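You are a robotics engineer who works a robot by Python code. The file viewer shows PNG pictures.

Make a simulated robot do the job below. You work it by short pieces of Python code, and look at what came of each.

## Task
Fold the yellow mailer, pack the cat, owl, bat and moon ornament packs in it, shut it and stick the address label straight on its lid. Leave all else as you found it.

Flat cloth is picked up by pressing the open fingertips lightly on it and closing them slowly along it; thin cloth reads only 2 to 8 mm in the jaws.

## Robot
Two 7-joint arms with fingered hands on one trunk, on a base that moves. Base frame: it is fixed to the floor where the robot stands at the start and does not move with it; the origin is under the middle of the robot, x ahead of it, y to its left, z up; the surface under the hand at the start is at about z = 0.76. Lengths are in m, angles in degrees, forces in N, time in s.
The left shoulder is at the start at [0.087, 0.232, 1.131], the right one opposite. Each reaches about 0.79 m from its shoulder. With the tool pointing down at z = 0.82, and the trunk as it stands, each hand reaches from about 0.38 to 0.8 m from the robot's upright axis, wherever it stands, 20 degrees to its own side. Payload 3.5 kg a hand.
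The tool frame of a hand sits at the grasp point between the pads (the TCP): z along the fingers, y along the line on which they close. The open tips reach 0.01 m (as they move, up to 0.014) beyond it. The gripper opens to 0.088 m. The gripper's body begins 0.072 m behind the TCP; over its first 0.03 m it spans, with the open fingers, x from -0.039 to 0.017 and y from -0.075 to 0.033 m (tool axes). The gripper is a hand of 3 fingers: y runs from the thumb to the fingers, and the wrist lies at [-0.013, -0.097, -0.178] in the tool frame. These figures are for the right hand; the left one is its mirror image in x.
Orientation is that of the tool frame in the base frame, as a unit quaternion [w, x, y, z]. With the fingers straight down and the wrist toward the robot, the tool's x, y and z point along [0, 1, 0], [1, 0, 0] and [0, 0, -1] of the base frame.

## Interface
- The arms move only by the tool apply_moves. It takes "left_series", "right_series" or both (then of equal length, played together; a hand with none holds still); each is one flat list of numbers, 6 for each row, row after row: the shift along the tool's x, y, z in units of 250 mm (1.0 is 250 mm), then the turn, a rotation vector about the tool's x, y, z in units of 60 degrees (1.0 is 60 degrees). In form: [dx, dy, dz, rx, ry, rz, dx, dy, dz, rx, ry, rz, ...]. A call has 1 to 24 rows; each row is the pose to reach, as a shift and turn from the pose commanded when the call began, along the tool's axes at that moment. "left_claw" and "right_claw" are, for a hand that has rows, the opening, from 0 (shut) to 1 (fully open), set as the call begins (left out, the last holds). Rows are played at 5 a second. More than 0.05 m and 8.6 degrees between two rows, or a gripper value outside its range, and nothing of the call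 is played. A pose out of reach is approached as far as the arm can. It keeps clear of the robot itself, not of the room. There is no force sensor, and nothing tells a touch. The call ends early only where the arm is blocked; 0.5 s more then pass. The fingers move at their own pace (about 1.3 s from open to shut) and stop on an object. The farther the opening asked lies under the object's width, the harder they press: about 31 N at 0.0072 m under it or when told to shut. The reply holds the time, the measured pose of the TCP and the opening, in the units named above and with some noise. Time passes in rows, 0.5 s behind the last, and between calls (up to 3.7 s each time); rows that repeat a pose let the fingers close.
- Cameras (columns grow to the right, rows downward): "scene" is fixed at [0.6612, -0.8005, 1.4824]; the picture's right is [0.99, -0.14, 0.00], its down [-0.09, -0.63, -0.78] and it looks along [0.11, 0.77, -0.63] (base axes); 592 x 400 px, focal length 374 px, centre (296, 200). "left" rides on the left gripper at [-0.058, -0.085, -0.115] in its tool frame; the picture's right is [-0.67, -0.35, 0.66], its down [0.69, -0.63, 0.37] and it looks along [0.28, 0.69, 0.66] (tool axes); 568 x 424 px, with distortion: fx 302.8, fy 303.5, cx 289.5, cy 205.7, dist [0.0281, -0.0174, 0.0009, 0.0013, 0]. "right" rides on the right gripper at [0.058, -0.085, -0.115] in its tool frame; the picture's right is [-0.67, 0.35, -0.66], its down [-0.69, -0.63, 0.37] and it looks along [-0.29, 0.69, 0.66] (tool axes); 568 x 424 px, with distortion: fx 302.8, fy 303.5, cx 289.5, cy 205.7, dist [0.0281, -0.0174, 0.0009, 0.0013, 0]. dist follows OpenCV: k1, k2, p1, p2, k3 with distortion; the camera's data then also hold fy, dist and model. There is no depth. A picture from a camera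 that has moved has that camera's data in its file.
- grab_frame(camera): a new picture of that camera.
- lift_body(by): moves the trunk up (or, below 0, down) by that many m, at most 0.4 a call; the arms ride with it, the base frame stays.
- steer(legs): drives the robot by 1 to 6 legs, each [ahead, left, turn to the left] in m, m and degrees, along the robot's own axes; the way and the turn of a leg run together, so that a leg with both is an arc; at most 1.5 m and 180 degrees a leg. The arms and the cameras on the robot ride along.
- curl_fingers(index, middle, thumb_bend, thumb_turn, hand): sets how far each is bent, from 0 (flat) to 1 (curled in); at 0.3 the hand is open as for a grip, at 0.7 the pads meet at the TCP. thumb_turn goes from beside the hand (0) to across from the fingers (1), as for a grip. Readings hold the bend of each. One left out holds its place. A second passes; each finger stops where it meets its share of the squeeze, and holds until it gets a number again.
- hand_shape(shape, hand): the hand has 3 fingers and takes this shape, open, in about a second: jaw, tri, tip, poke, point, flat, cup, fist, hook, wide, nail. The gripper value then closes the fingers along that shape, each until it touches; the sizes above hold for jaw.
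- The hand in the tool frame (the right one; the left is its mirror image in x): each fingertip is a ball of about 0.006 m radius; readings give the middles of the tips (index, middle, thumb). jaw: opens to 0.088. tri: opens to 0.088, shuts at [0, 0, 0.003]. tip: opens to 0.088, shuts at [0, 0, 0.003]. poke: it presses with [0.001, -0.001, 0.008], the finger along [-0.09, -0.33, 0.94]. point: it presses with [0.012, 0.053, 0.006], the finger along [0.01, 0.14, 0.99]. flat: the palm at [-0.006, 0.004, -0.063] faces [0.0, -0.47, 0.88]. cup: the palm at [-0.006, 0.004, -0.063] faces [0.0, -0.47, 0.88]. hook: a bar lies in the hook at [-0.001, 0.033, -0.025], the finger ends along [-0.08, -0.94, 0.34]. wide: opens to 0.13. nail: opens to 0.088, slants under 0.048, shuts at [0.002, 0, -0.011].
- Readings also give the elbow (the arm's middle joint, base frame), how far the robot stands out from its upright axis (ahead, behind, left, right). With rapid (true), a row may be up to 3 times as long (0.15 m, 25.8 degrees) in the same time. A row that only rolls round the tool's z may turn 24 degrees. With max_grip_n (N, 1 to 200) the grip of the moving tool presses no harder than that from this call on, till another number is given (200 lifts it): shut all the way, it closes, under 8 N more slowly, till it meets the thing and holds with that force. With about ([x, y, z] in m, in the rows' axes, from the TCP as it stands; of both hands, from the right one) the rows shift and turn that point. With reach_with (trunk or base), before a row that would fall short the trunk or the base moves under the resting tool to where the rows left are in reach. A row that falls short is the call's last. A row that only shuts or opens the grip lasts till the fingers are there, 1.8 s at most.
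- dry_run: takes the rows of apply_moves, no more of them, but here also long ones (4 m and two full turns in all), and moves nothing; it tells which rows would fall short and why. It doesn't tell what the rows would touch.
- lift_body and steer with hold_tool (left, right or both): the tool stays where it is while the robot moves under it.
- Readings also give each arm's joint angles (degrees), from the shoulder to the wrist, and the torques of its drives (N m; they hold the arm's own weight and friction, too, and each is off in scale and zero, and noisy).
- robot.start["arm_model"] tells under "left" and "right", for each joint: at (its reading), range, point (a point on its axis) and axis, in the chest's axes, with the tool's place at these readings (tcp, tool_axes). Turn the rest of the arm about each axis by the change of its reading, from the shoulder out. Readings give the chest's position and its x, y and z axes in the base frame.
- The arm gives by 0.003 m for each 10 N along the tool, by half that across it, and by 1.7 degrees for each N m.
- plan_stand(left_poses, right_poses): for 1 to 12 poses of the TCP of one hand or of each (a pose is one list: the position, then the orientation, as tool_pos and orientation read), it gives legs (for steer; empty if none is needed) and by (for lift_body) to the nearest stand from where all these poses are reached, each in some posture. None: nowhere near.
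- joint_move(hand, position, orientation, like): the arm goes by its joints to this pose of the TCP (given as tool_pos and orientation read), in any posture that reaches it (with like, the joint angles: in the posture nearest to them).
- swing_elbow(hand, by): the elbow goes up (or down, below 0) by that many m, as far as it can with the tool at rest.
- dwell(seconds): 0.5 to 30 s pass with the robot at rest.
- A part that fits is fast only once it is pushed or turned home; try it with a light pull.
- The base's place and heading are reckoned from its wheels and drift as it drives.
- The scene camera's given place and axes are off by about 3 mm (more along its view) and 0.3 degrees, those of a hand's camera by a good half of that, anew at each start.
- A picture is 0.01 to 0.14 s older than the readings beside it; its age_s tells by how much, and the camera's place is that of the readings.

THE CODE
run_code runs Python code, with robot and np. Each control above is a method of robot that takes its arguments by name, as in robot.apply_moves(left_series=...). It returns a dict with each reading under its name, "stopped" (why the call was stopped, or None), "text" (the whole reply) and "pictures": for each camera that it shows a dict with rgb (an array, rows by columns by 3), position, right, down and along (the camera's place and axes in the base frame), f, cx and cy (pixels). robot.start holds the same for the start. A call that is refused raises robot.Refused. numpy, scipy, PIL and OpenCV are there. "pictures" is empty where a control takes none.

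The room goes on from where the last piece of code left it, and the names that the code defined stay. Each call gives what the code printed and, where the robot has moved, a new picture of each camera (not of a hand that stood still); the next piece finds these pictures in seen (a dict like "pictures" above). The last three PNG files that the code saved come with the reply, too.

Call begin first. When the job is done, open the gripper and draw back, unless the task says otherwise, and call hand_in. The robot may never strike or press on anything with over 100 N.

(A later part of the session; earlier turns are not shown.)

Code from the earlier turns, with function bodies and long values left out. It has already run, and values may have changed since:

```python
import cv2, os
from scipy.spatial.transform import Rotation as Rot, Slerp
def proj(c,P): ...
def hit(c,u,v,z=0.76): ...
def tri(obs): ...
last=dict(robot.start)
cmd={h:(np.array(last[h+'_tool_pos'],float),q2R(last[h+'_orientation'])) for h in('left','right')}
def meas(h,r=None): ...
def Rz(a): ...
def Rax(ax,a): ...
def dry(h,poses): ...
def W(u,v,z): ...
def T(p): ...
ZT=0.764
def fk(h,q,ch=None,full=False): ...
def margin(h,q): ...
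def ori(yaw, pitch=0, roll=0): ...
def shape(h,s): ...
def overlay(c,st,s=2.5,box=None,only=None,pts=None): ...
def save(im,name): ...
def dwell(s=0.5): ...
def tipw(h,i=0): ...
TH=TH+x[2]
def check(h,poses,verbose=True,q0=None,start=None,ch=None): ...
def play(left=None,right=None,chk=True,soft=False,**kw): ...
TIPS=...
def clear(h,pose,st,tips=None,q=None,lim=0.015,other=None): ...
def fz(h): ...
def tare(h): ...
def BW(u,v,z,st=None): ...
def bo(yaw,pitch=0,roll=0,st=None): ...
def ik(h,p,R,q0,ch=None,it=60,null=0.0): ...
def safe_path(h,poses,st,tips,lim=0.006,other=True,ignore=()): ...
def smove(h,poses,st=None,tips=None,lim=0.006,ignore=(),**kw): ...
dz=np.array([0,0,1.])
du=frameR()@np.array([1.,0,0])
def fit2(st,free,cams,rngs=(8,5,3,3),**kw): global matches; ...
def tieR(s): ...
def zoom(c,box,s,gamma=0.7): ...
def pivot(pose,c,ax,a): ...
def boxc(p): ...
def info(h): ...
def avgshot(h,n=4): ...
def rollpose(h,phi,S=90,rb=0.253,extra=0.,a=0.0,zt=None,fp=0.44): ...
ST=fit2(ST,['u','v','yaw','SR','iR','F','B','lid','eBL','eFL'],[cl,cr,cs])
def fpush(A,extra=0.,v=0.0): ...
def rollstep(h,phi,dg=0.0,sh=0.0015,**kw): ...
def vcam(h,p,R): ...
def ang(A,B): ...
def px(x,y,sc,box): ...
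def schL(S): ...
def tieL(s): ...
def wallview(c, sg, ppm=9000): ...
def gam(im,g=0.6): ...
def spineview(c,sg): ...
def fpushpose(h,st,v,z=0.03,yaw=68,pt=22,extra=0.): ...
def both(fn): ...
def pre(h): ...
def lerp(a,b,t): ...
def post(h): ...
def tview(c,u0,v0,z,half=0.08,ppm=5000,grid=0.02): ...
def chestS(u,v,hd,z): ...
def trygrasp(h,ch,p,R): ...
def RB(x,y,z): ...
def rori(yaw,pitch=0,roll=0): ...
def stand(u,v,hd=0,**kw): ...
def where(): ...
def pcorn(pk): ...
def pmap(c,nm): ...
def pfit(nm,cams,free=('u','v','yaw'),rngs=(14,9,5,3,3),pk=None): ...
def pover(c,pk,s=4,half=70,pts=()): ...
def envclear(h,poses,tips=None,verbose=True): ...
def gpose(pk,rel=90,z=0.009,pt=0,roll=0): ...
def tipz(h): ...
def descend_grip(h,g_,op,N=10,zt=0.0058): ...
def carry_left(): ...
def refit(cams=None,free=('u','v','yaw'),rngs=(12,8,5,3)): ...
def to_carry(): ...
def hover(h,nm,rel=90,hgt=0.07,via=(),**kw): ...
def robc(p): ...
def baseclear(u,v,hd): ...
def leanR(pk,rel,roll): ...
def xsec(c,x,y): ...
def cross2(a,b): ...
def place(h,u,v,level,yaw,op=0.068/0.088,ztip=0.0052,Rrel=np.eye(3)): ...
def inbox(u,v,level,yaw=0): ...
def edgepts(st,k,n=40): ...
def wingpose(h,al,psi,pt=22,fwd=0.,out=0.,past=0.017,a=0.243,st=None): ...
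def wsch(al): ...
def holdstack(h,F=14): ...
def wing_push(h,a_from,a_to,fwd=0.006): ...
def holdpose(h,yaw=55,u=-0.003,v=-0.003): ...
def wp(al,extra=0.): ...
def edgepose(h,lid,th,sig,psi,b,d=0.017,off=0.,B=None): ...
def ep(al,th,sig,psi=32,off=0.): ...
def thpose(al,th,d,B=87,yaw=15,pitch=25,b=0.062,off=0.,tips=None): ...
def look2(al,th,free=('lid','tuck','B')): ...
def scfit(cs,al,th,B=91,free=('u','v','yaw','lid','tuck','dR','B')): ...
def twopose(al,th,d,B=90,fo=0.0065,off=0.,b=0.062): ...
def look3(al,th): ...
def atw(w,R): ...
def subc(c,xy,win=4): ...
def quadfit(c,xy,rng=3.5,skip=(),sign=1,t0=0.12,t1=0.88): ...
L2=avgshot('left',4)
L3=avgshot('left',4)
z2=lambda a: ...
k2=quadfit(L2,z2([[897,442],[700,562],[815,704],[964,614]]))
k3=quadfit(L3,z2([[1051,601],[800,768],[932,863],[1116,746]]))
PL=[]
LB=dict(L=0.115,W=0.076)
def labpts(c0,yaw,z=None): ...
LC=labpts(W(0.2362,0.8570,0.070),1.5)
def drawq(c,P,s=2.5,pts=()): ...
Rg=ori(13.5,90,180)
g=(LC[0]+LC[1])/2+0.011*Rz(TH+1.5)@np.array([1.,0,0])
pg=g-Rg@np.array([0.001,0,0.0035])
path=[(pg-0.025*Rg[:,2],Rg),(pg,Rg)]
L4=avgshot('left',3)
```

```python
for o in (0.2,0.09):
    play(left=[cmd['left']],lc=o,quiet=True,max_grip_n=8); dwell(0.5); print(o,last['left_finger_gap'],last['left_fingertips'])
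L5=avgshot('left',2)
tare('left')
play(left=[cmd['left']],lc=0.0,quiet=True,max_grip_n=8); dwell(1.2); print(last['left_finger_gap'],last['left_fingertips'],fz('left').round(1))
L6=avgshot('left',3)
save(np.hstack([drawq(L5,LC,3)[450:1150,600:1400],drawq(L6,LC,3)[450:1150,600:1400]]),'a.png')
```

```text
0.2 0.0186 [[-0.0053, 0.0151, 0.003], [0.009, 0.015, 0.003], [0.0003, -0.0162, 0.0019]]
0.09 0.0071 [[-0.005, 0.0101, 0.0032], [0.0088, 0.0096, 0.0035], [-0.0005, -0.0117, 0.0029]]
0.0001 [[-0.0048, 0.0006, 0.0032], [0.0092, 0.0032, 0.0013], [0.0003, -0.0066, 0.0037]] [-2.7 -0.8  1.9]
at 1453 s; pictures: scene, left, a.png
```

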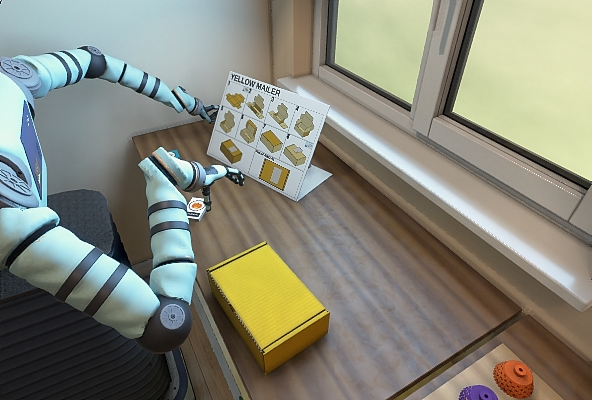

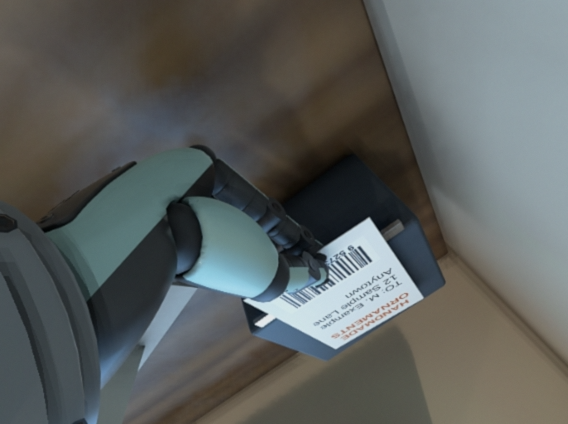

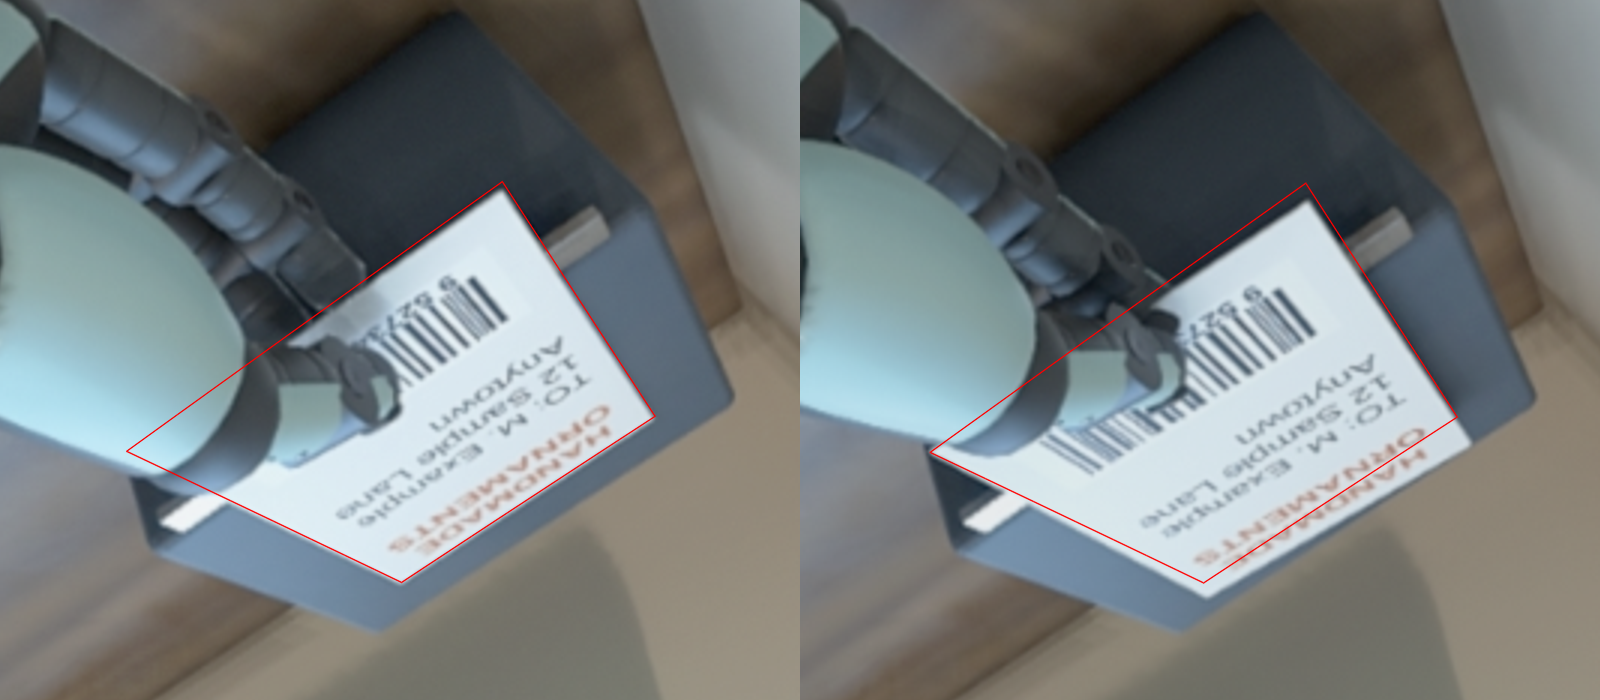

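```python
play(left=[cmd['left']],quiet=True,max_grip_n=4); dwell(1.0); print(last['left_finger_gap'],last['left_fingertips'],last['left_bend'])
L7=avgshot('left',3)
p,R=cmd['left']; play(left=[(p+0.006*dz,R),(p+0.015*dz-0.004*du,R)],step=0.003,quiet=True); dwell(0.6); print(last['left_finger_gap'],last['left_fingertips'],fz('left').round(1))
L8=avgshot('left',3)
save(np.hstack([drawq(L7,LC,3)[450:1150,600:1400],drawq(L8,LC,3)[450:1150,600:1400]]),'a.png')
```

```text
0.0001 [[-0.0046, 0.0021, 0.0029], [0.0091, 0.0031, 0.0024], [0.0003, -0.0066, 0.0037]] [0.69, 0.71, 0.7, 1.0]
0.0001 [[-0.0046, 0.0021, 0.0029], [0.0091, 0.0031, 0.0024], [0.0003, -0.0066, 0.0037]] [-3.3 -0.8  1.9]
at 1456 s; pictures: scene, left, a.png
```

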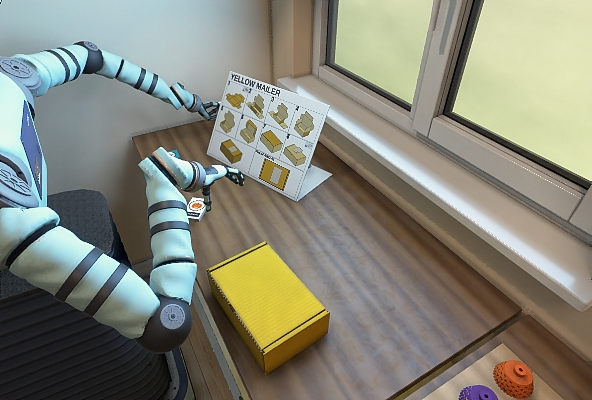

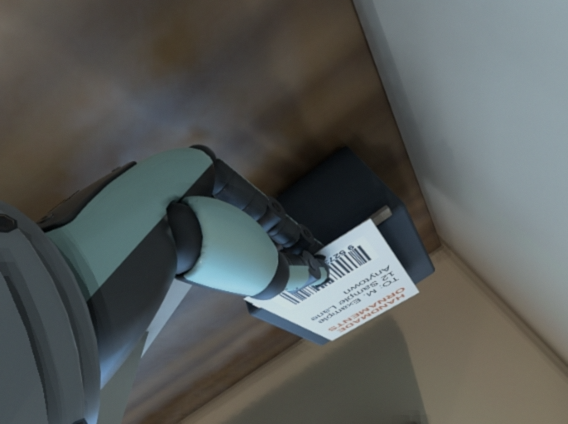

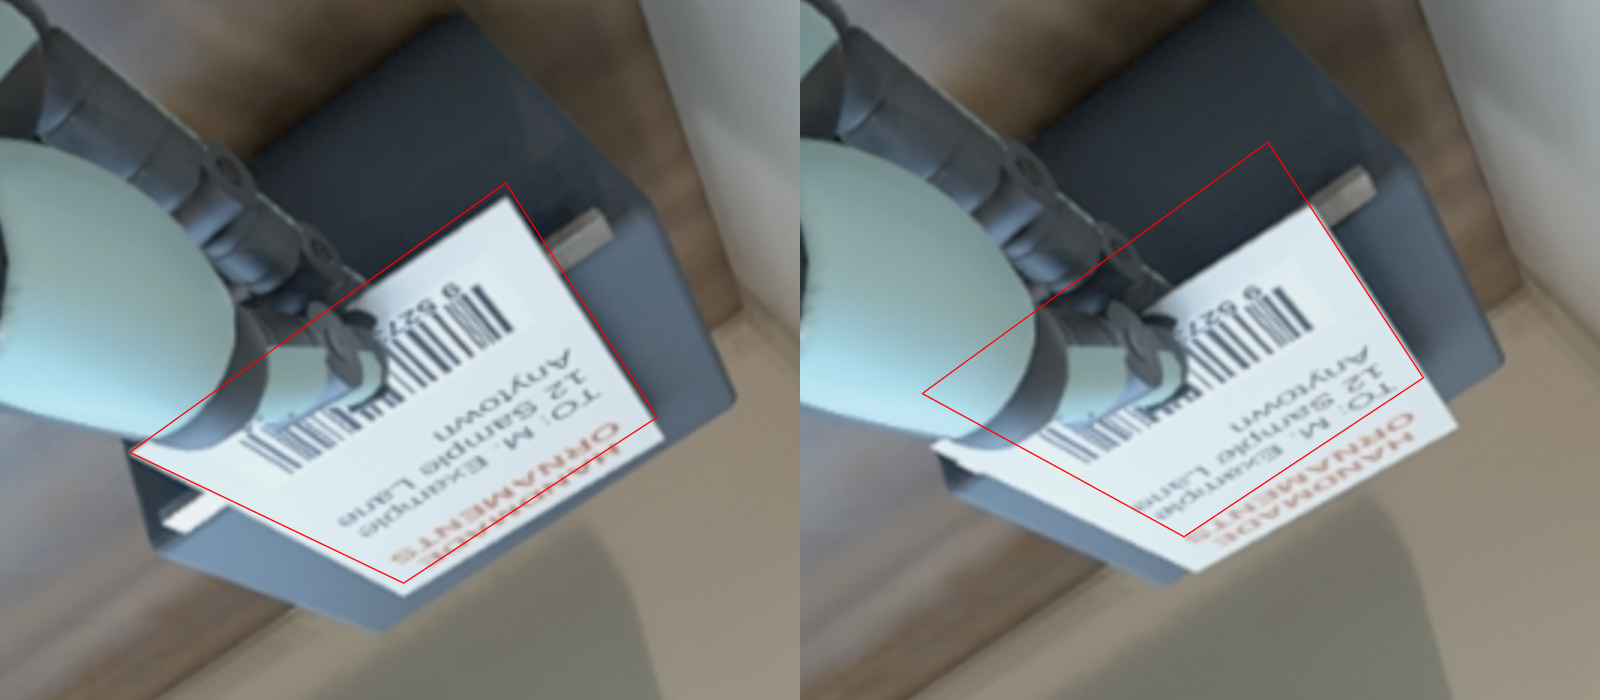

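```python
from scipy.optimize import least_squares
from scipy.ndimage import map_coordinates, gaussian_filter
LQ=np.array([[-1,1,0],[-1,-1,0],[1,-1,0],[1,1,0]])*np.array([LB['L']/2,LB['W']/2,0])
def lcorn(lp): return lp[0]+LQ@lp[1].T
def labfit(cams,lp,rngs=(8,5,3,2),masks=None,flat=False,verbose=True):
    G=[gaussian_filter(np.asarray(c['rgb']).astype(np.float32)[...,2],0.6) for c in cams]
    for rng in rngs:
        C=lcorn(lp); obs=[]
        for ci,c in enumerate(cams):
            cen=proj(c,lp[0])[0]
            for i in range(4):
                ts=np.linspace(0.04,0.96,30); Pl=LQ[i]+(LQ[(i+1)%4]-LQ[i])*ts[:,None]; uv=proj(c,lp[0]+Pl@lp[1].T); d=np.gradient(uv,axis=0); d/=np.linalg.norm(d,axis=1)[:,None]; n=np.c_[-d[:,1],d[:,0]]; n*=np.sign(np.sum(n*(uv-cen),1))[:,None]
                for pl,o,nn in zip(Pl,uv,n):
                    if not(3<o[0]<G[ci].shape[1]-4 and 3<o[1]<G[ci].shape[0]-4): continue
                    if masks and masks[ci] is not None and cv2.pointPolygonTest(masks[ci],(float(o[0]),float(o[1])),False)>=0: continue
                    s_=np.arange(-rng,rng+.01,0.1); v=map_coordinates(G[ci],[o[1]+s_*nn[1],o[0]+s_*nn[0]],order=1,mode='nearest'); g=-gaussian_filter(np.gradient(v),4); k=np.argmax(g)
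                    if 3<k<len(s_)-4 and g[k]>0.7: obs.append((ci,pl,o+s_[k]*nn,nn))
        def mk(x):
            if flat: return (lp[0]+np.r_[x[:2],0]*1e-3,Rz(x[2])@lp[1])
            return (lp[0]+x[:3]*1e-3,Rot.from_rotvec(np.radians(x[3:])).as_matrix()@lp[1])
        I=np.array([o[0] for o in obs]); PLs=np.array([o[1] for o in obs]); Q=np.array([o[2] for o in obs]); N=np.array([o[3] for o in obs])
        def res(x):
            l=mk(x); r=np.zeros(len(I))
            for ci,c in enumerate(cams):
                m=I==ci
                if m.any(): r[m]=np.sum((proj(c,l[0]+PLs[m]@l[1].T)-Q[m])*N[m],1)
            return np.r_[r,x*0.02]
        so=least_squares(res,np.zeros(3 if flat else 6),loss='soft_l1',f_scale=0.4); lp=mk(so.x)
    if verbose: print('labfit n',len(obs),'med %.2f'%np.median(np.abs(so.fun[:len(obs)])))
    return lp
THM=np.array([[0,300],[100,180],[210,140],[300,215],[335,262],[325,295],[270,308],[235,302],[0,420]],np.float32)
def inhand(c=None,show=True):
    global LT
    c=c or avgshot('left',3); p,R=c.get('tool',meas('left')); lp=labfit([c],(p+R@LT[0],R@LT[1]),masks=[THM]); LT=(R.T@(lp[0]-p),R.T@lp[1])
    e=Rot.from_matrix(LT0[1].T@LT[1]).as_euler('xyz',degrees=True); gp=(np.array([0.001,-0.002,0.003])-LT[0])@LT[1]
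    print('label in hand: roll,pitch(down+),yaw',e.round(1),'grip point on label',gp.round(4))
    if show: save(drawq(c,lcorn(lp),3)[450:1200,500:1500],'a.png')
    return lp
LT0=(Rg.T@(W(0.2362,0.8570,0.070)-pg),Rg.T@Rz(TH+1.5)); LT=LT0
lp=inhand(L8)
path=[(W(0.17,0.852,0.125),Rg),(W(0.128,0.836,0.15),ori(16,90,180))]
ok,q=check('left',path); w=envclear('left',path)
play(left=path,step=0.008); dwell(0.5); print(last['stands out'],last['left_fingertips']); lp=inhand()
```

```text
labfit n 97 med 0.09
label in hand: roll,pitch(down+),yaw [3.8 0.2 0. ] grip point on label [-0.0495  0.0004  0.0029]
check left min margin 49 at [ 63.  88. -83.  95.  31. -36. -78.] max err 0.0000 end [ 63.  88. -83.  95.  31. -36. -78.]
env left {'wall': 0.04, 'card': 0.087, 'disp': -0.0, 'elbow': 0.031} [ 65.  88. -87.  95.  30. -36. -76.]
  left T [0.1283 0.8358 0.1504] err mm [ 0.3 -0.2  0.4] ang 0.3 gap 0.0001 J [67, 89, -89, 96, 30, -36, -75]
[0.606, 0.25, 0.584, 0.473] [[-0.0048, 0.0031, 0.0038], [0.0091, 0.0031, 0.0024], [0.0003, -0.0066, 0.0037]]
labfit n 97 med 0.10
label in hand: roll,pitch(down+),yaw [ 2.8 -0.3  0. ] grip point on label [-0.0481  0.0011  0.0027]
at 1460 s; pictures: scene, left, a.png
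```

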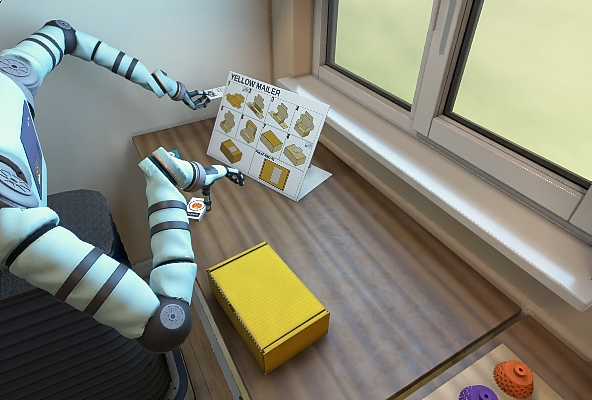

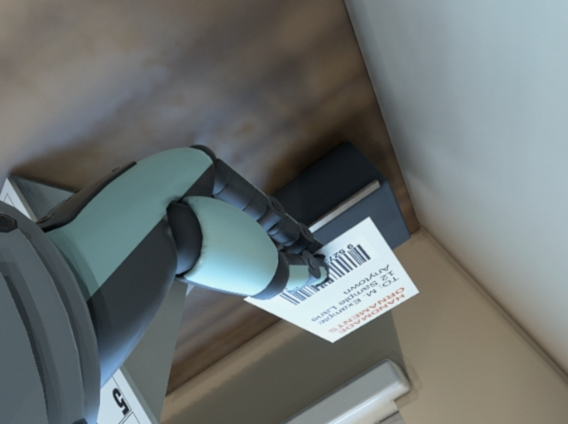

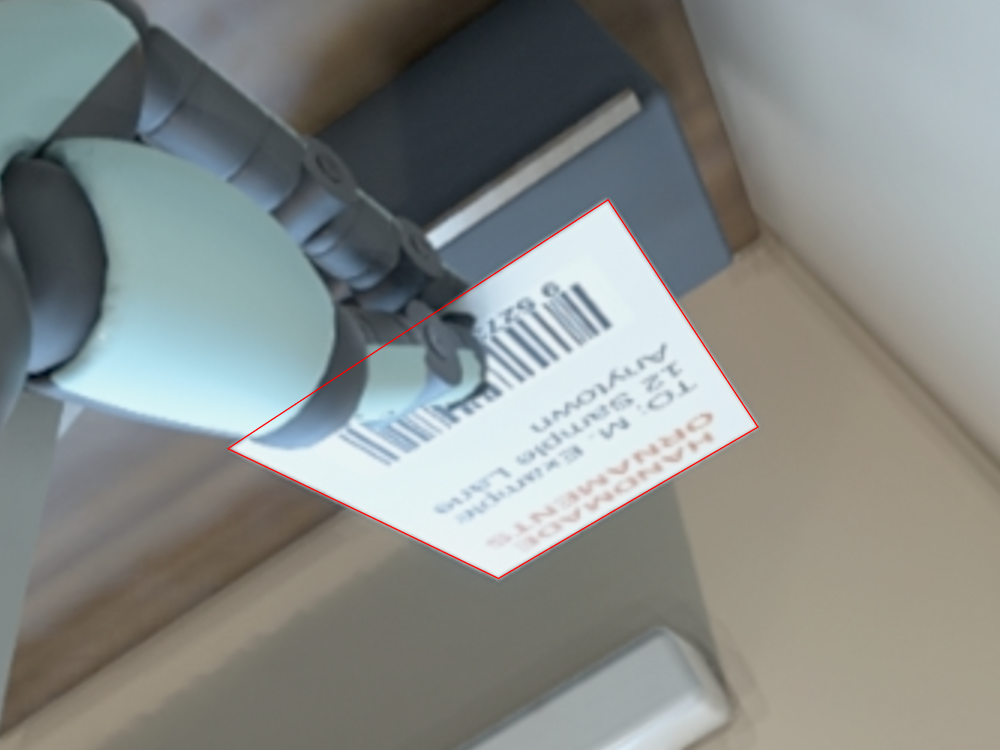

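```python
stand(-0.60,0.26,-0.5); print(where(),T(cmd['left'][0])); lp=inhand(show=False)
ZL=0.0785
def labtarget(tau,hgt=0.,du_=0.,dv_=0.):
    Rl=Rz(TH+ST['yaw'])@Rax([0,1,0],tau); far=BW(LB['L']/2+du_,-0.0196+dv_,ZL+hgt); return (far-Rl@np.array([LB['L']/2,0,0]),Rl)
def handfor(lp): R=lp[1]@LT[1].T; return (lp[0]-R@LT[0],R)
tips=np.array(last['left_fingertips'])*[-1,1,1]
for tau in (15,20,25,30):
    po=handfor(labtarget(tau)); print(tau,boxc(po[0]).round(3),clear('left',po,ST,tips,None,0.02))
po=handfor(labtarget(25))
for su,sv,hd in ((-0.6,-0.03,0),(-0.6,-0.12,0),(-0.6,-0.2,0),(-0.6,-0.2,10),(-0.65,-0.12,0),(-0.55,-0.15,0)):
    ch=chestS(su,sv,hd,1.148); q,e=ik('left',*po,np.array(last['left_joint angles']),ch,it=80,null=0.15)
    out=[]
    for yaw,pitch in ((60,10),(45,10),(75,10)):
        R=bo(yaw,pitch); pr=BW(0.05,-0.02,0.086)-R@np.array(TIPS['flat'][0]); q2,e2=ik('right',pr,R,np.array(last['right_joint angles']),ch,it=60,null=0.15); out.append((yaw,round(margin('right',q2)) if e2<0.002 else -1))
    print(su,sv,hd,round(e,4),round(margin('left',q)),q.round(),T(fk('left',q,ch,True)[2][3]).round(2),out)
```

```text
None [0.0325, -0.2476, 19.0] [0.606, 0.264, 0.584, 0.473]
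[-0.602  0.261 -0.767] [-0.00367815  0.77527071  0.1496    ]
labfit n 97 med 0.10
label in hand: roll,pitch(down+),yaw [ 2.7 -0.2 -0. ] grip point on label [-0.0496  0.0009  0.0027]
15 [-0.049 -0.018  0.108] {'middle-F': 2, 'middle-lid': 4, 'middle-tuck': 4, 'index-F': 8, 'index-lid': 11, 'index-tuck': 11}
20 [-0.046 -0.018  0.117] {'middle-F': 14, 'middle-lid': 15, 'middle-tuck': 15, 'index-F': 20}
25 [-0.042 -0.018  0.126] {}
30 [-0.038 -0.018  0.134] {}
-0.6 -0.03 0 0.0 42 [  94.   19.  -88.   86.   93. -103.  -38.] [-0.22  0.18  0.37] [(60, 55), (45, 61), (75, 40)]
-0.6 -0.12 0 0.0 43 [  90.   35.  -89.  101.   89. -101.  -39.] [-0.23  0.17  0.37] [(60, 45), (45, 49), (75, 30)]
-0.6 -0.2 0 0.0 34 [ 84.  49. -86. 110.  84. -99. -45.] [-0.25  0.17  0.37] [(60, 33), (45, 37), (75, -1)]
-0.6 -0.2 10 0.0 45 [ 87.  35. -85.  99.  84. -97. -54.] [-0.29  0.16  0.36] [(60, 50), (45, 50), (75, 41)]
-0.65 -0.12 0 0.0 55 [ 88.  32. -84.  89.  87. -99. -51.] [-0.28  0.16  0.36] [(60, 29), (45, 43), (75, -1)]
-0.55 -0.15 0 0.0 28 [  91.   41.  -93.  116.   89. -104.  -29.] [-0.19  0.17  0.39] [(60, 48), (45, 48), (75, 40)]
at 1462 s; pictures: scene, right, left
```

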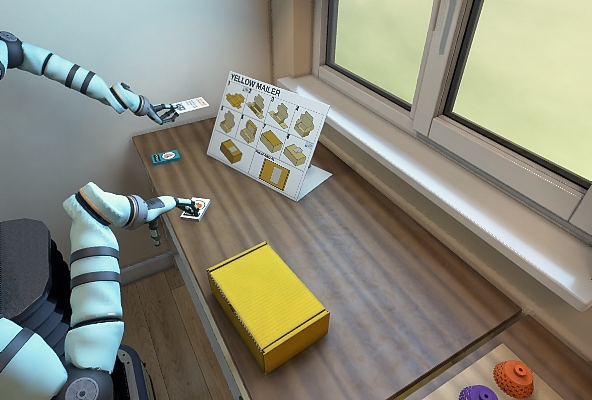

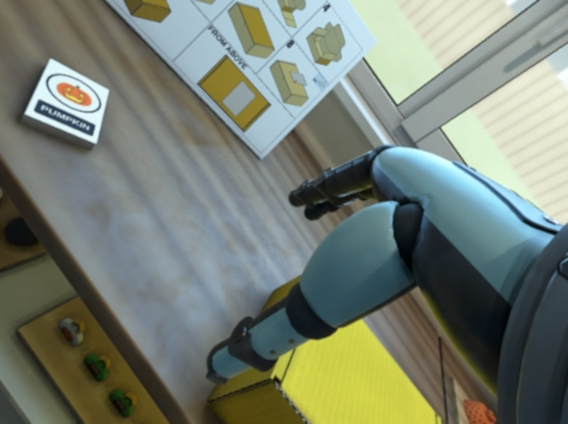

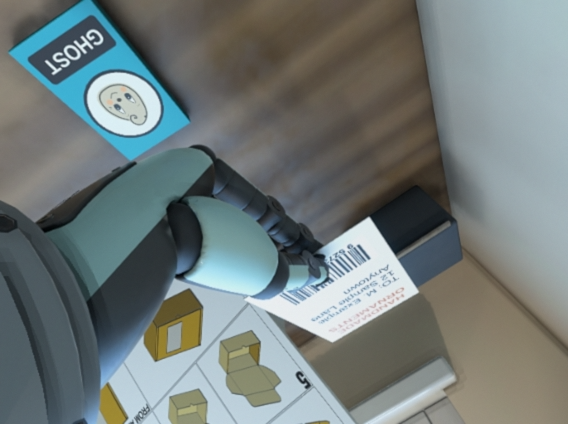

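```python
path=[(W(-0.045,0.76,0.185),ori(16,90,180)),(W(-0.06,0.66,0.19),ori(16,90,180))]
ok,q=check('left',path); w=envclear('left',path)
play(left=path,step=0.015); print(last['stands out'])
stand(-0.605,-0.07,0); print(where(),T(cmd['left'][0]),T(cmd['right'][0])); lp=inhand()
```

```text
check left min margin 21 at [ 64.  90. -78. 123.  39. -67. -63.] max err 0.0000 end [ 64.  90. -78. 123.  39. -67. -63.]
env left {'wall': 0.126, 'card': 0.139, 'disp': 0.198, 'elbow': 0.078} [ 68.  91. -82. 123.  39. -66. -62.]
  left T [-0.0591  0.6608  0.1917] err mm [0.9 0.8 1.7] ang 0.3 gap 0.0001 J [70, 91, -84, 124, 39, -66, -62]
[0.551, 0.264, 0.591, 0.473]
None [0.1458, -0.5612, 19.8] [0.551, 0.262, 0.594, 0.471]
[-0.601 -0.073  0.033] [-0.06575363  0.33789256  0.1904    ] [-0.15783136 -0.15458572  0.1601    ]
labfit n 96 med 0.11
label in hand: roll,pitch(down+),yaw [2.5 0.2 0. ] grip point on label [-0.0492  0.001   0.002 ]
at 1467 s; pictures: scene, right, left, a.png
```

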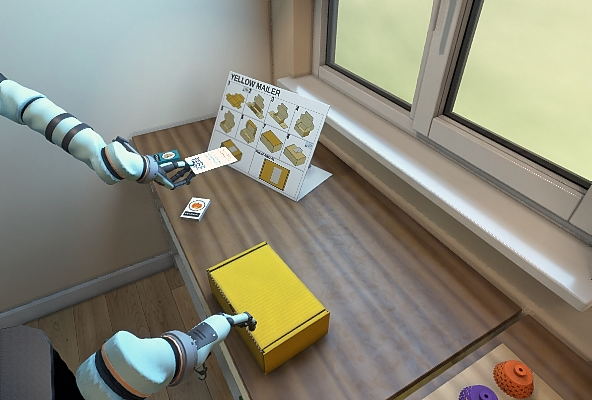

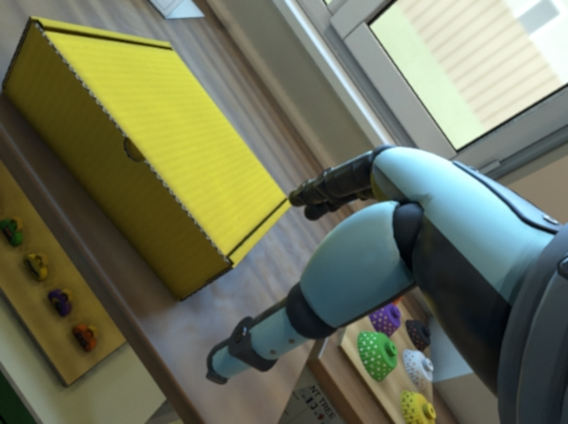

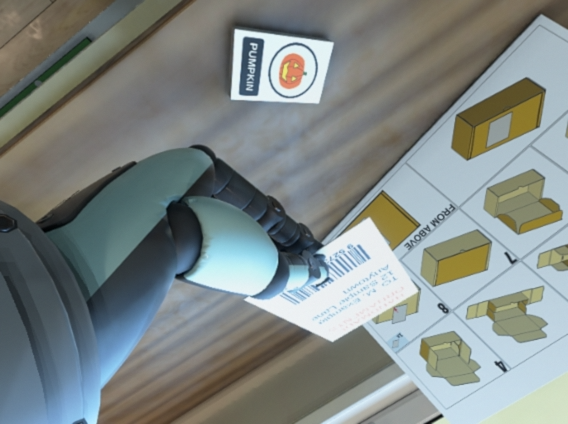

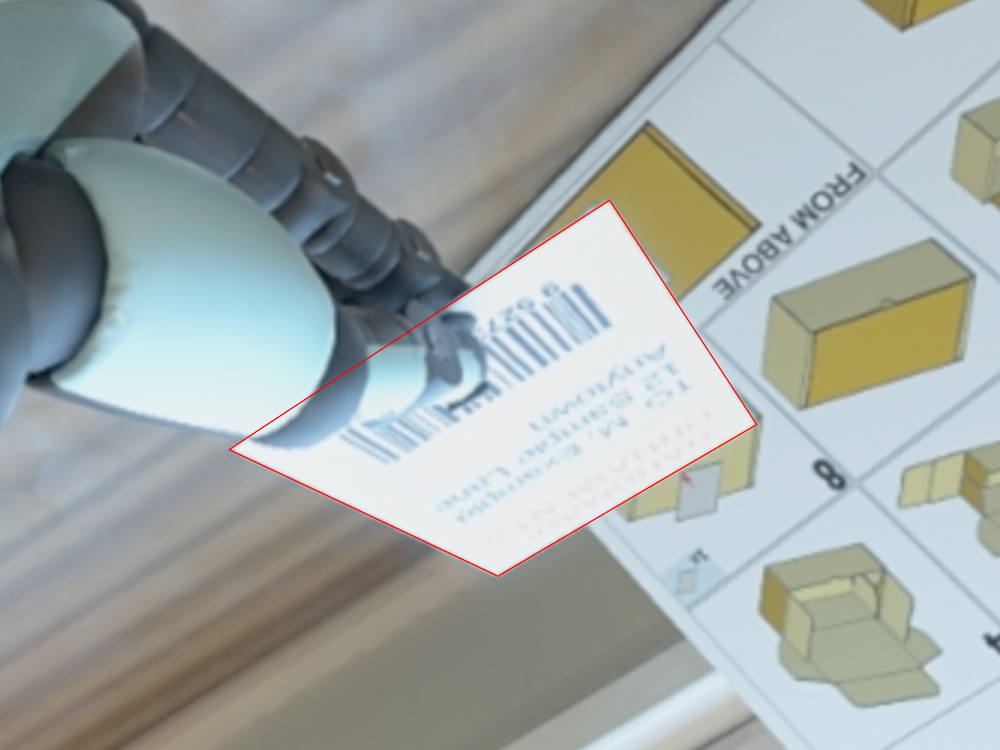

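```python
cr=avgshot('right',3); s=fit2(ST,['u','v','yaw'],[cr],rngs=(16,11,7,5,3)); ST.update({k:s[k] for k in('u','v','yaw')})
save(overlay(cr,ST,2,only=('base','F','SL','SR','lid','pL','pR')),'b.png')
smove('right',[(BW(-0.05,-0.2,0.17),bo(40,15)),(BW(0.04,-0.17,0.13),bo(60,20))],lim=0.01,quiet=True)
shape('right','poke')
tips=np.array(last['left_fingertips'])*[-1,1,1]
po=handfor(labtarget(20,0.035))
path=[(BW(-0.04,0.12,0.19),handfor(labtarget(8,0.09))[1]),po]
ok,q=check('left',path); safe_path('left',path,ST,tips,0.015); print(dry('left',path))
```

```text
fit n=362 med 0.90 u=-35.9(0.2) v=-21.6(0.1) yaw=7.3(0.1)
right poke [0.7, 0.9, 1.0, 0.88] [[0.002, 0.0022, 0.0028], [-0.0066, -0.0024, -0.0348], [0.0121, 0.0037, -0.0303]] 0.0
check left min margin 16 at [  74.   70.  -79.  128.   60. -101.  -45.] max err 0.0000 end [  93.   25.  -87.   96.   91. -110.  -32.]
every row is in reach
left fingertips at the last pose, as now bent (base frame): [[0.628, -0.356, 0.912], [0.636, -0.368, 0.91], [0.633, -0.359, 0.919]]
at 1471 s; pictures: scene, right, left, b.png
```

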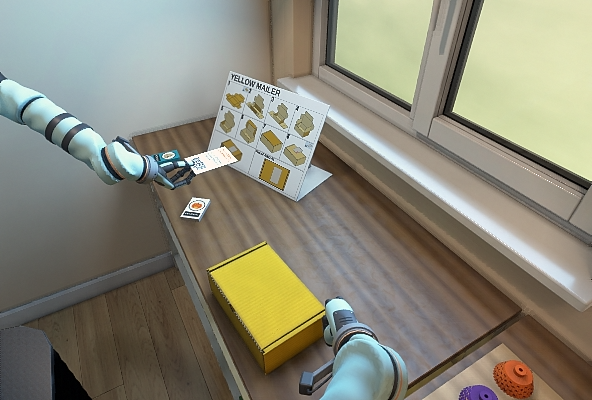

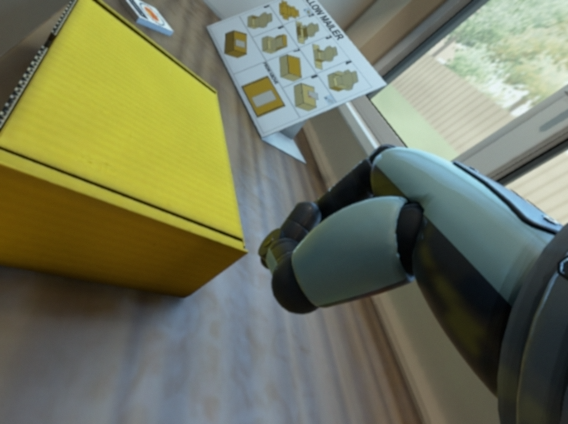

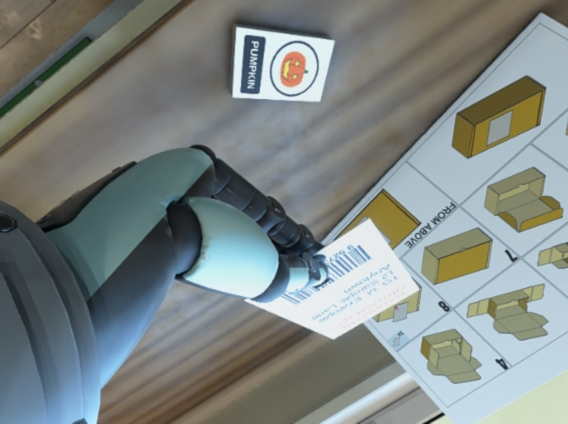

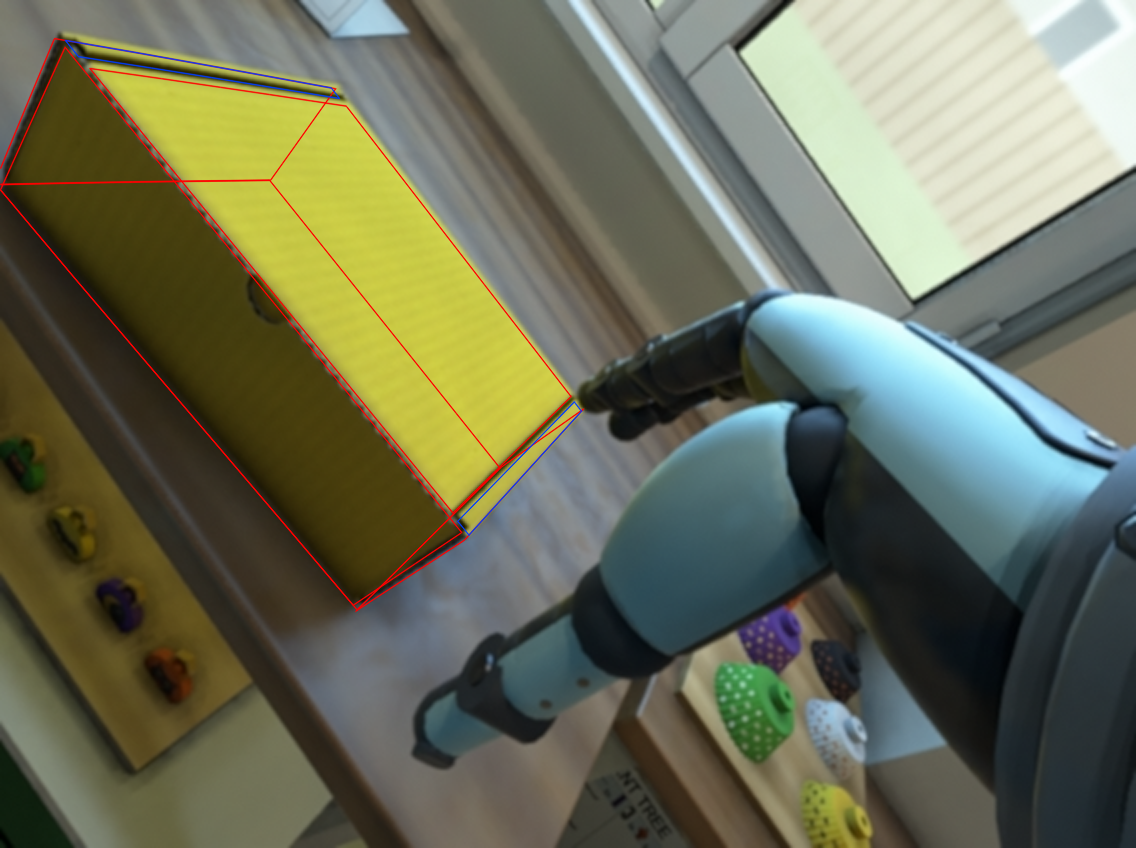

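```python
lp=inhand(show=False); print(last['left_fingertips'])
po=handfor(labtarget(20,0.035))
path=[(BW(-0.03,0.12,0.19),handfor(labtarget(8,0.09))[1]),po]
play(left=path,step=0.015,dang=4); dwell(0.8)
c=avgshot('left',3); lp=inhand(c,show=False); cr=avgshot('right',3); print(last['left_fingertips'])
ONLY=('base','F','SL','SR','lid','pL','pR')
def ovl(c,lp,s=2):
    im=overlay(c,ST,s,only=ONLY)
    for P,col in((lcorn(lp),(255,0,255)),(lcorn(labtarget(0)),(0,160,0))):
        for i in range(4):
            uv=(proj(c,np.linspace(P[i],P[(i+1)%4],8))+.5)*s-.5; cv2.polylines(im,[(uv*16).astype(np.int32)],False,col,1,cv2.LINE_AA,4)
    return im
save(ovl(c,lp,2.5),'a.png'); save(ovl(cr,lp,2.5),'b.png')
```

```text
labfit n 95 med 0.11
label in hand: roll,pitch(down+),yaw [3.2 0.9 0.9] grip point on label [-0.0493 -0.0004  0.0004]
[[-0.005, 0.0018, 0.003], [0.0089, 0.0041, 0.003], [0.0003, -0.0066, 0.0037]]
  left T [-0.0785 -0.0506  0.1486] err mm [ 0.9 -3.6 -0.9] ang 0.1 gap 0.0001 J [89, 24, -82, 97, 89, -115, -30]
labfit n 99 med 0.08
label in hand: roll,pitch(down+),yaw [ 0.8 -0.7  0.6] grip point on label [-0.0491  0.0004  0.002 ]
[[-0.0051, 0.0033, 0.0042], [0.0089, 0.0041, 0.003], [0.0003, -0.0066, 0.0037]]
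at 1478 s; pictures: scene, left, a.png, b.png
```

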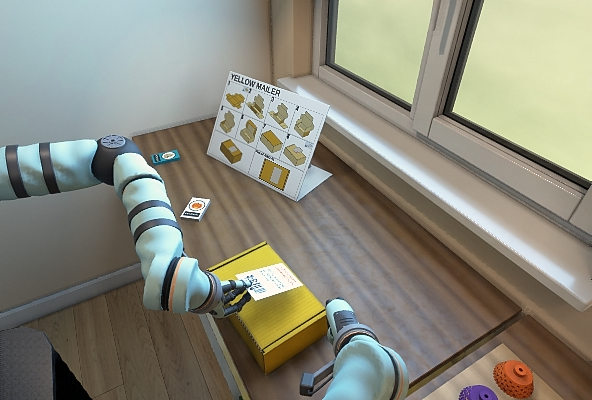

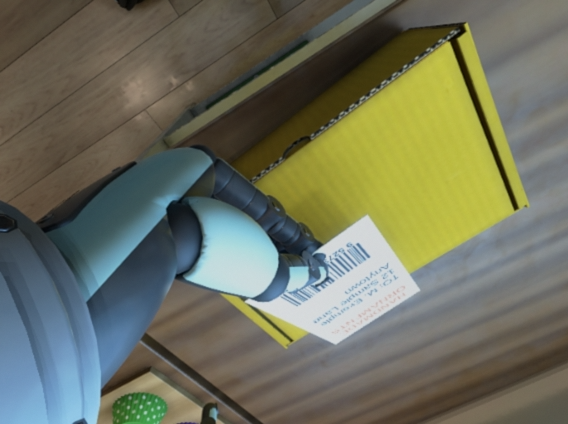

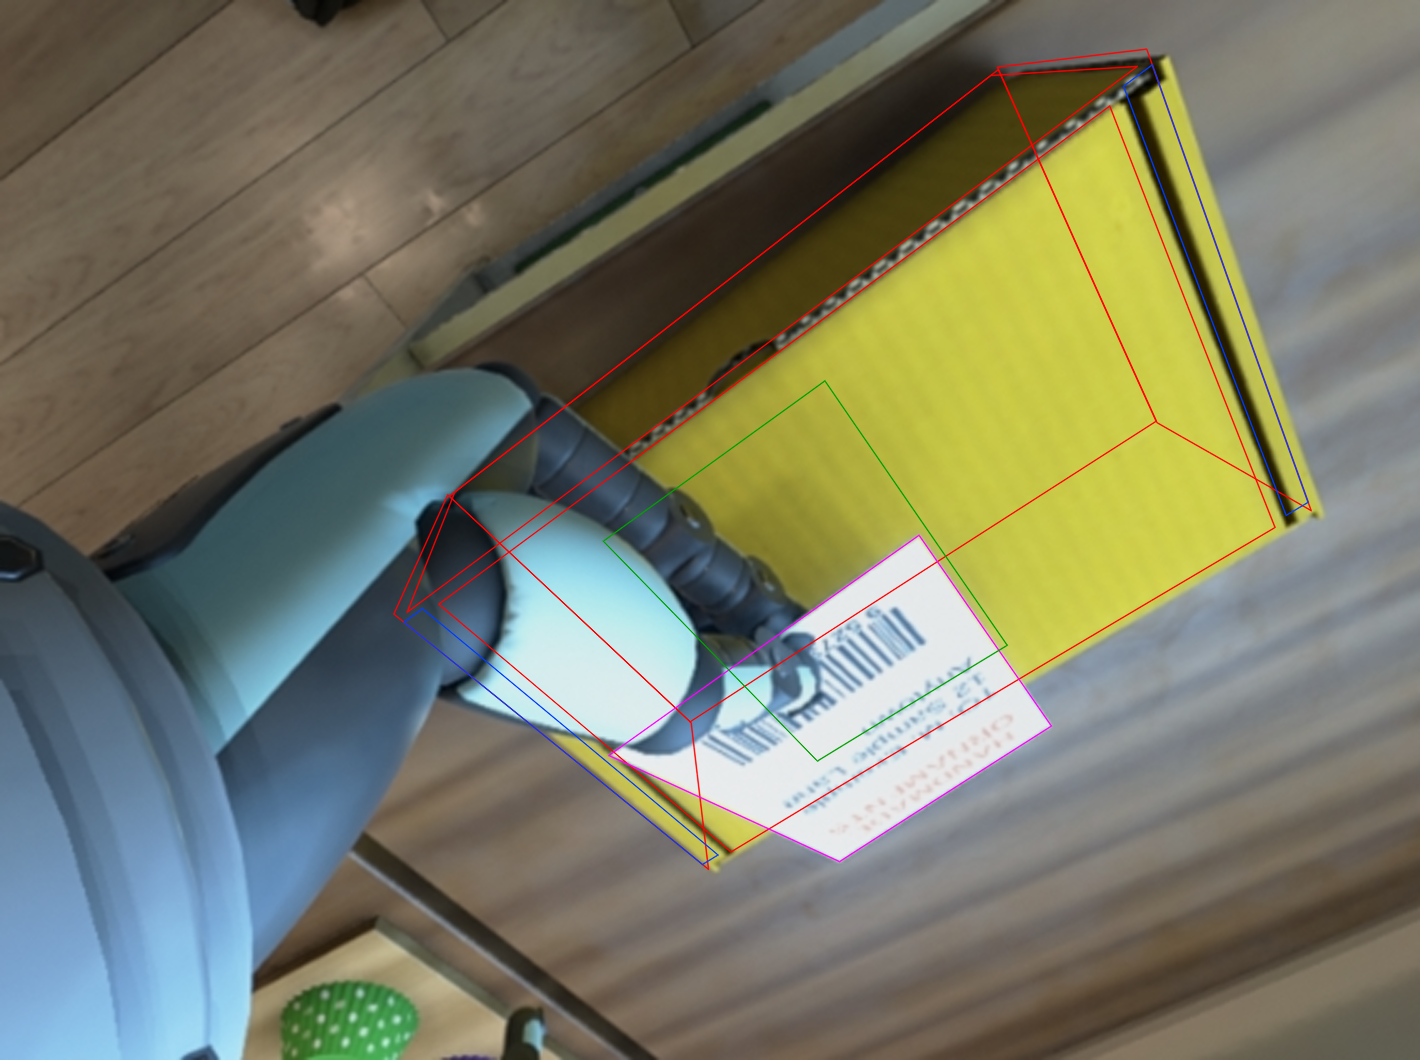

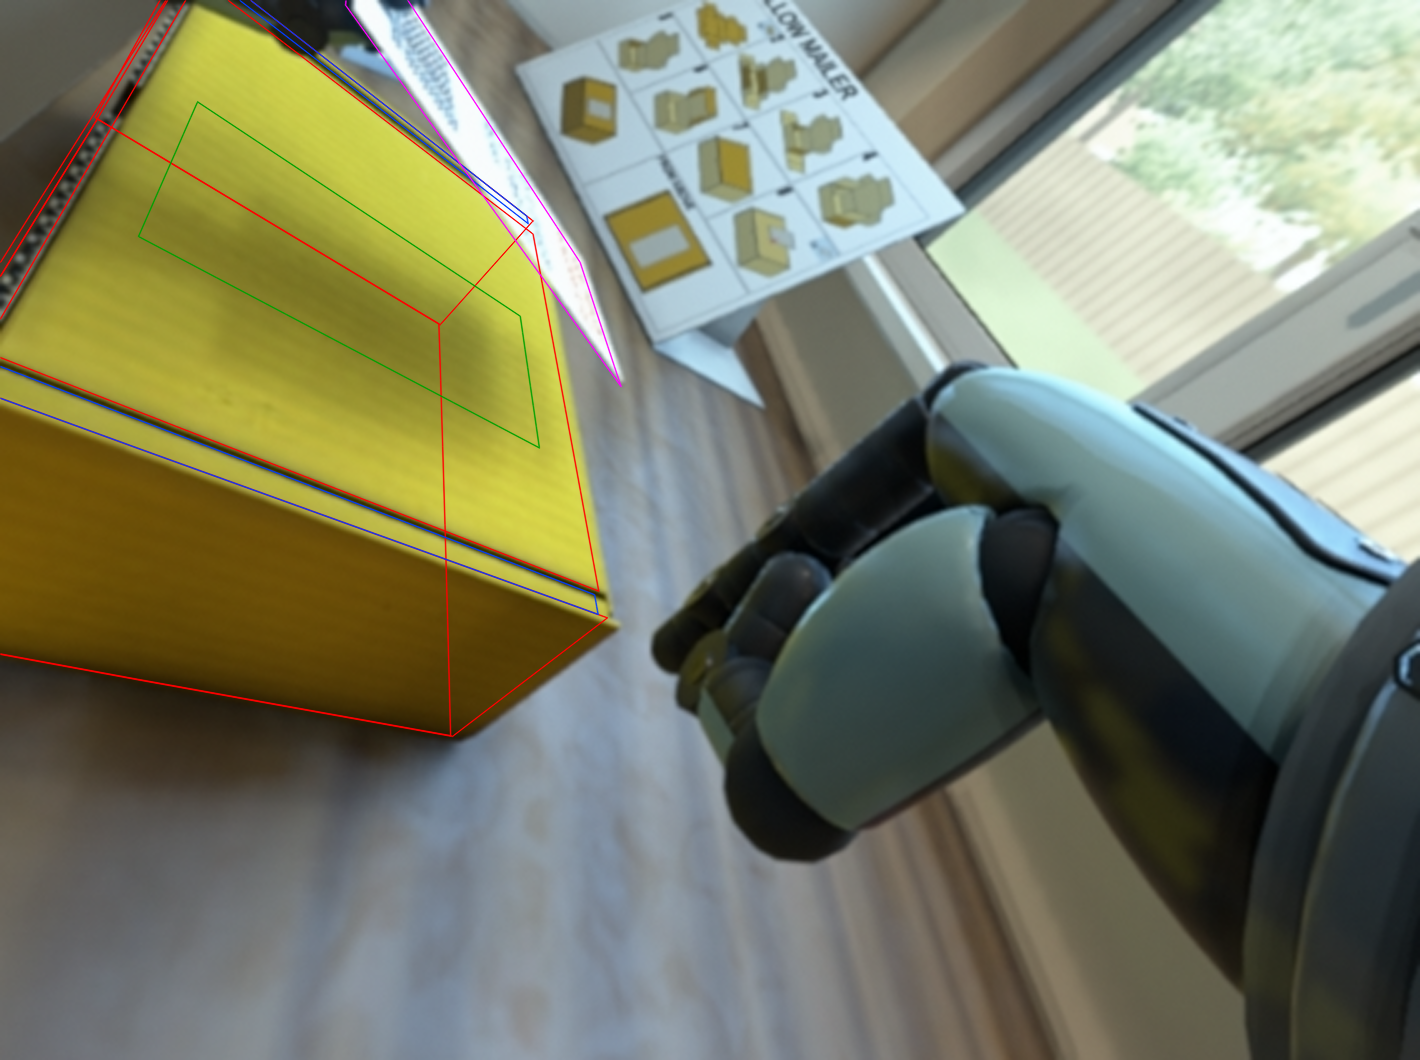

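```python
for z in (0.077,0.080):
    P=[boxc(hit(c,*z2(k),ZT+z)) for k in ((1168,57),(1322,516),(714,873))]; print(z,np.round(P,4)[:,:2].tolist(),'len',np.linalg.norm(P[1]-P[2]).round(4),np.linalg.norm(P[1]-P[0]).round(4),'yaw back',np.degrees(np.arctan2(P[2][0]-P[1][0],P[1][1]-P[2][1])).round(2),'yaw side',np.degrees(np.arctan2(P[1][1]-P[0][1],P[1][0]-P[0][0])).round(2))
p,e=tri([(c,*z2((714,873))),(cr,*z2((620,627)))]); print(boxc(p).round(4),e)
p,e=tri([(c,*z2((1322,516))),(cr,*z2((537,218)))]); print(boxc(p).round(4),e)
s=fit2(ST,['u','v','yaw'],[c],rngs=(9,6,4,3)); s=fit2(ST,['u','v','yaw','z'],[c,cr],rngs=(9,6,4,3))
print([boxc(k).round(4) for k in lcorn(lp)])
```

```text
0.077 [[-0.0721, 0.1232], [0.0817, 0.122], [0.0804, -0.1192]] len 0.2412 0.1538 yaw back -0.31 yaw side -0.45
0.08 [[-0.0731, 0.1215], [0.0783, 0.1203], [0.077, -0.1171]] len 0.2374 0.1514 yaw back -0.31 yaw side -0.45
[ 0.0826 -0.1204  0.0757] [0.0005066668064526322, 0.0005066668064526713]
[0.0783 0.1204 0.0795] [0.00038066588938155167, 0.0003806658893817115]
fit n=268 med 0.70 u=-35.5(0.2) v=-18.8(0.1) yaw=7.1(0.1)
fit n=583 med 0.96 u=-34.3(0.1) v=-20.9(0.1) yaw=6.9(0.1) z=-2.0(0.1)
[array([-0.0507,  0.0151,  0.1493]), array([-0.0498, -0.0609,  0.1524]), array([ 0.0593, -0.061 ,  0.116 ]), array([0.0584, 0.0149, 0.1128])]
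at 1478 s; pictures: none, as the robot has not moved
```

```python
ST.update(u=-0.034,v=-0.0202,yaw=6.95)
def servo(lp,tgt,step=0.004):
    dR=tgt[1]@lp[1].T; p,R=cmd['left']; po=(tgt[0]+dR@(p-lp[0]),dR@R)
    play(left=[po],step=step,dang=1.5,quiet=True); dwell(0.7)
def lrep(lp):
    C=[boxc(k) for k in lcorn(lp)]; e=Rot.from_matrix(Rz(-(TH+ST['yaw']))@lp[1]).as_euler('xyz',degrees=True)
    print('corners',(np.array(C)*1000).round(1).tolist(),'roll,tilt,yaw',e.round(1))
servo(lp,labtarget(19,0.006))
c=avgshot('left',3); lp=inhand(c,show=False); cr=avgshot('right',3); lrep(lp)
save(ovl(c,lp,2.5),'a.png'); save(ovl(cr,lp,3)[:800,:1000],'b.png')
```

```text
labfit n 99 med 0.10
label in hand: roll,pitch(down+),yaw [ 0.7 -0.9  0.6] grip point on label [-0.0487  0.0009  0.0025]
corners [[-51.5, 17.3, 122.1], [-51.3, -58.7, 122.1], [57.6, -58.3, 85.1], [57.3, 17.7, 85.2]] roll,tilt,yaw [ 0.1 18.8  0.2]
at 1481 s; pictures: scene, left, a.png, b.png
```

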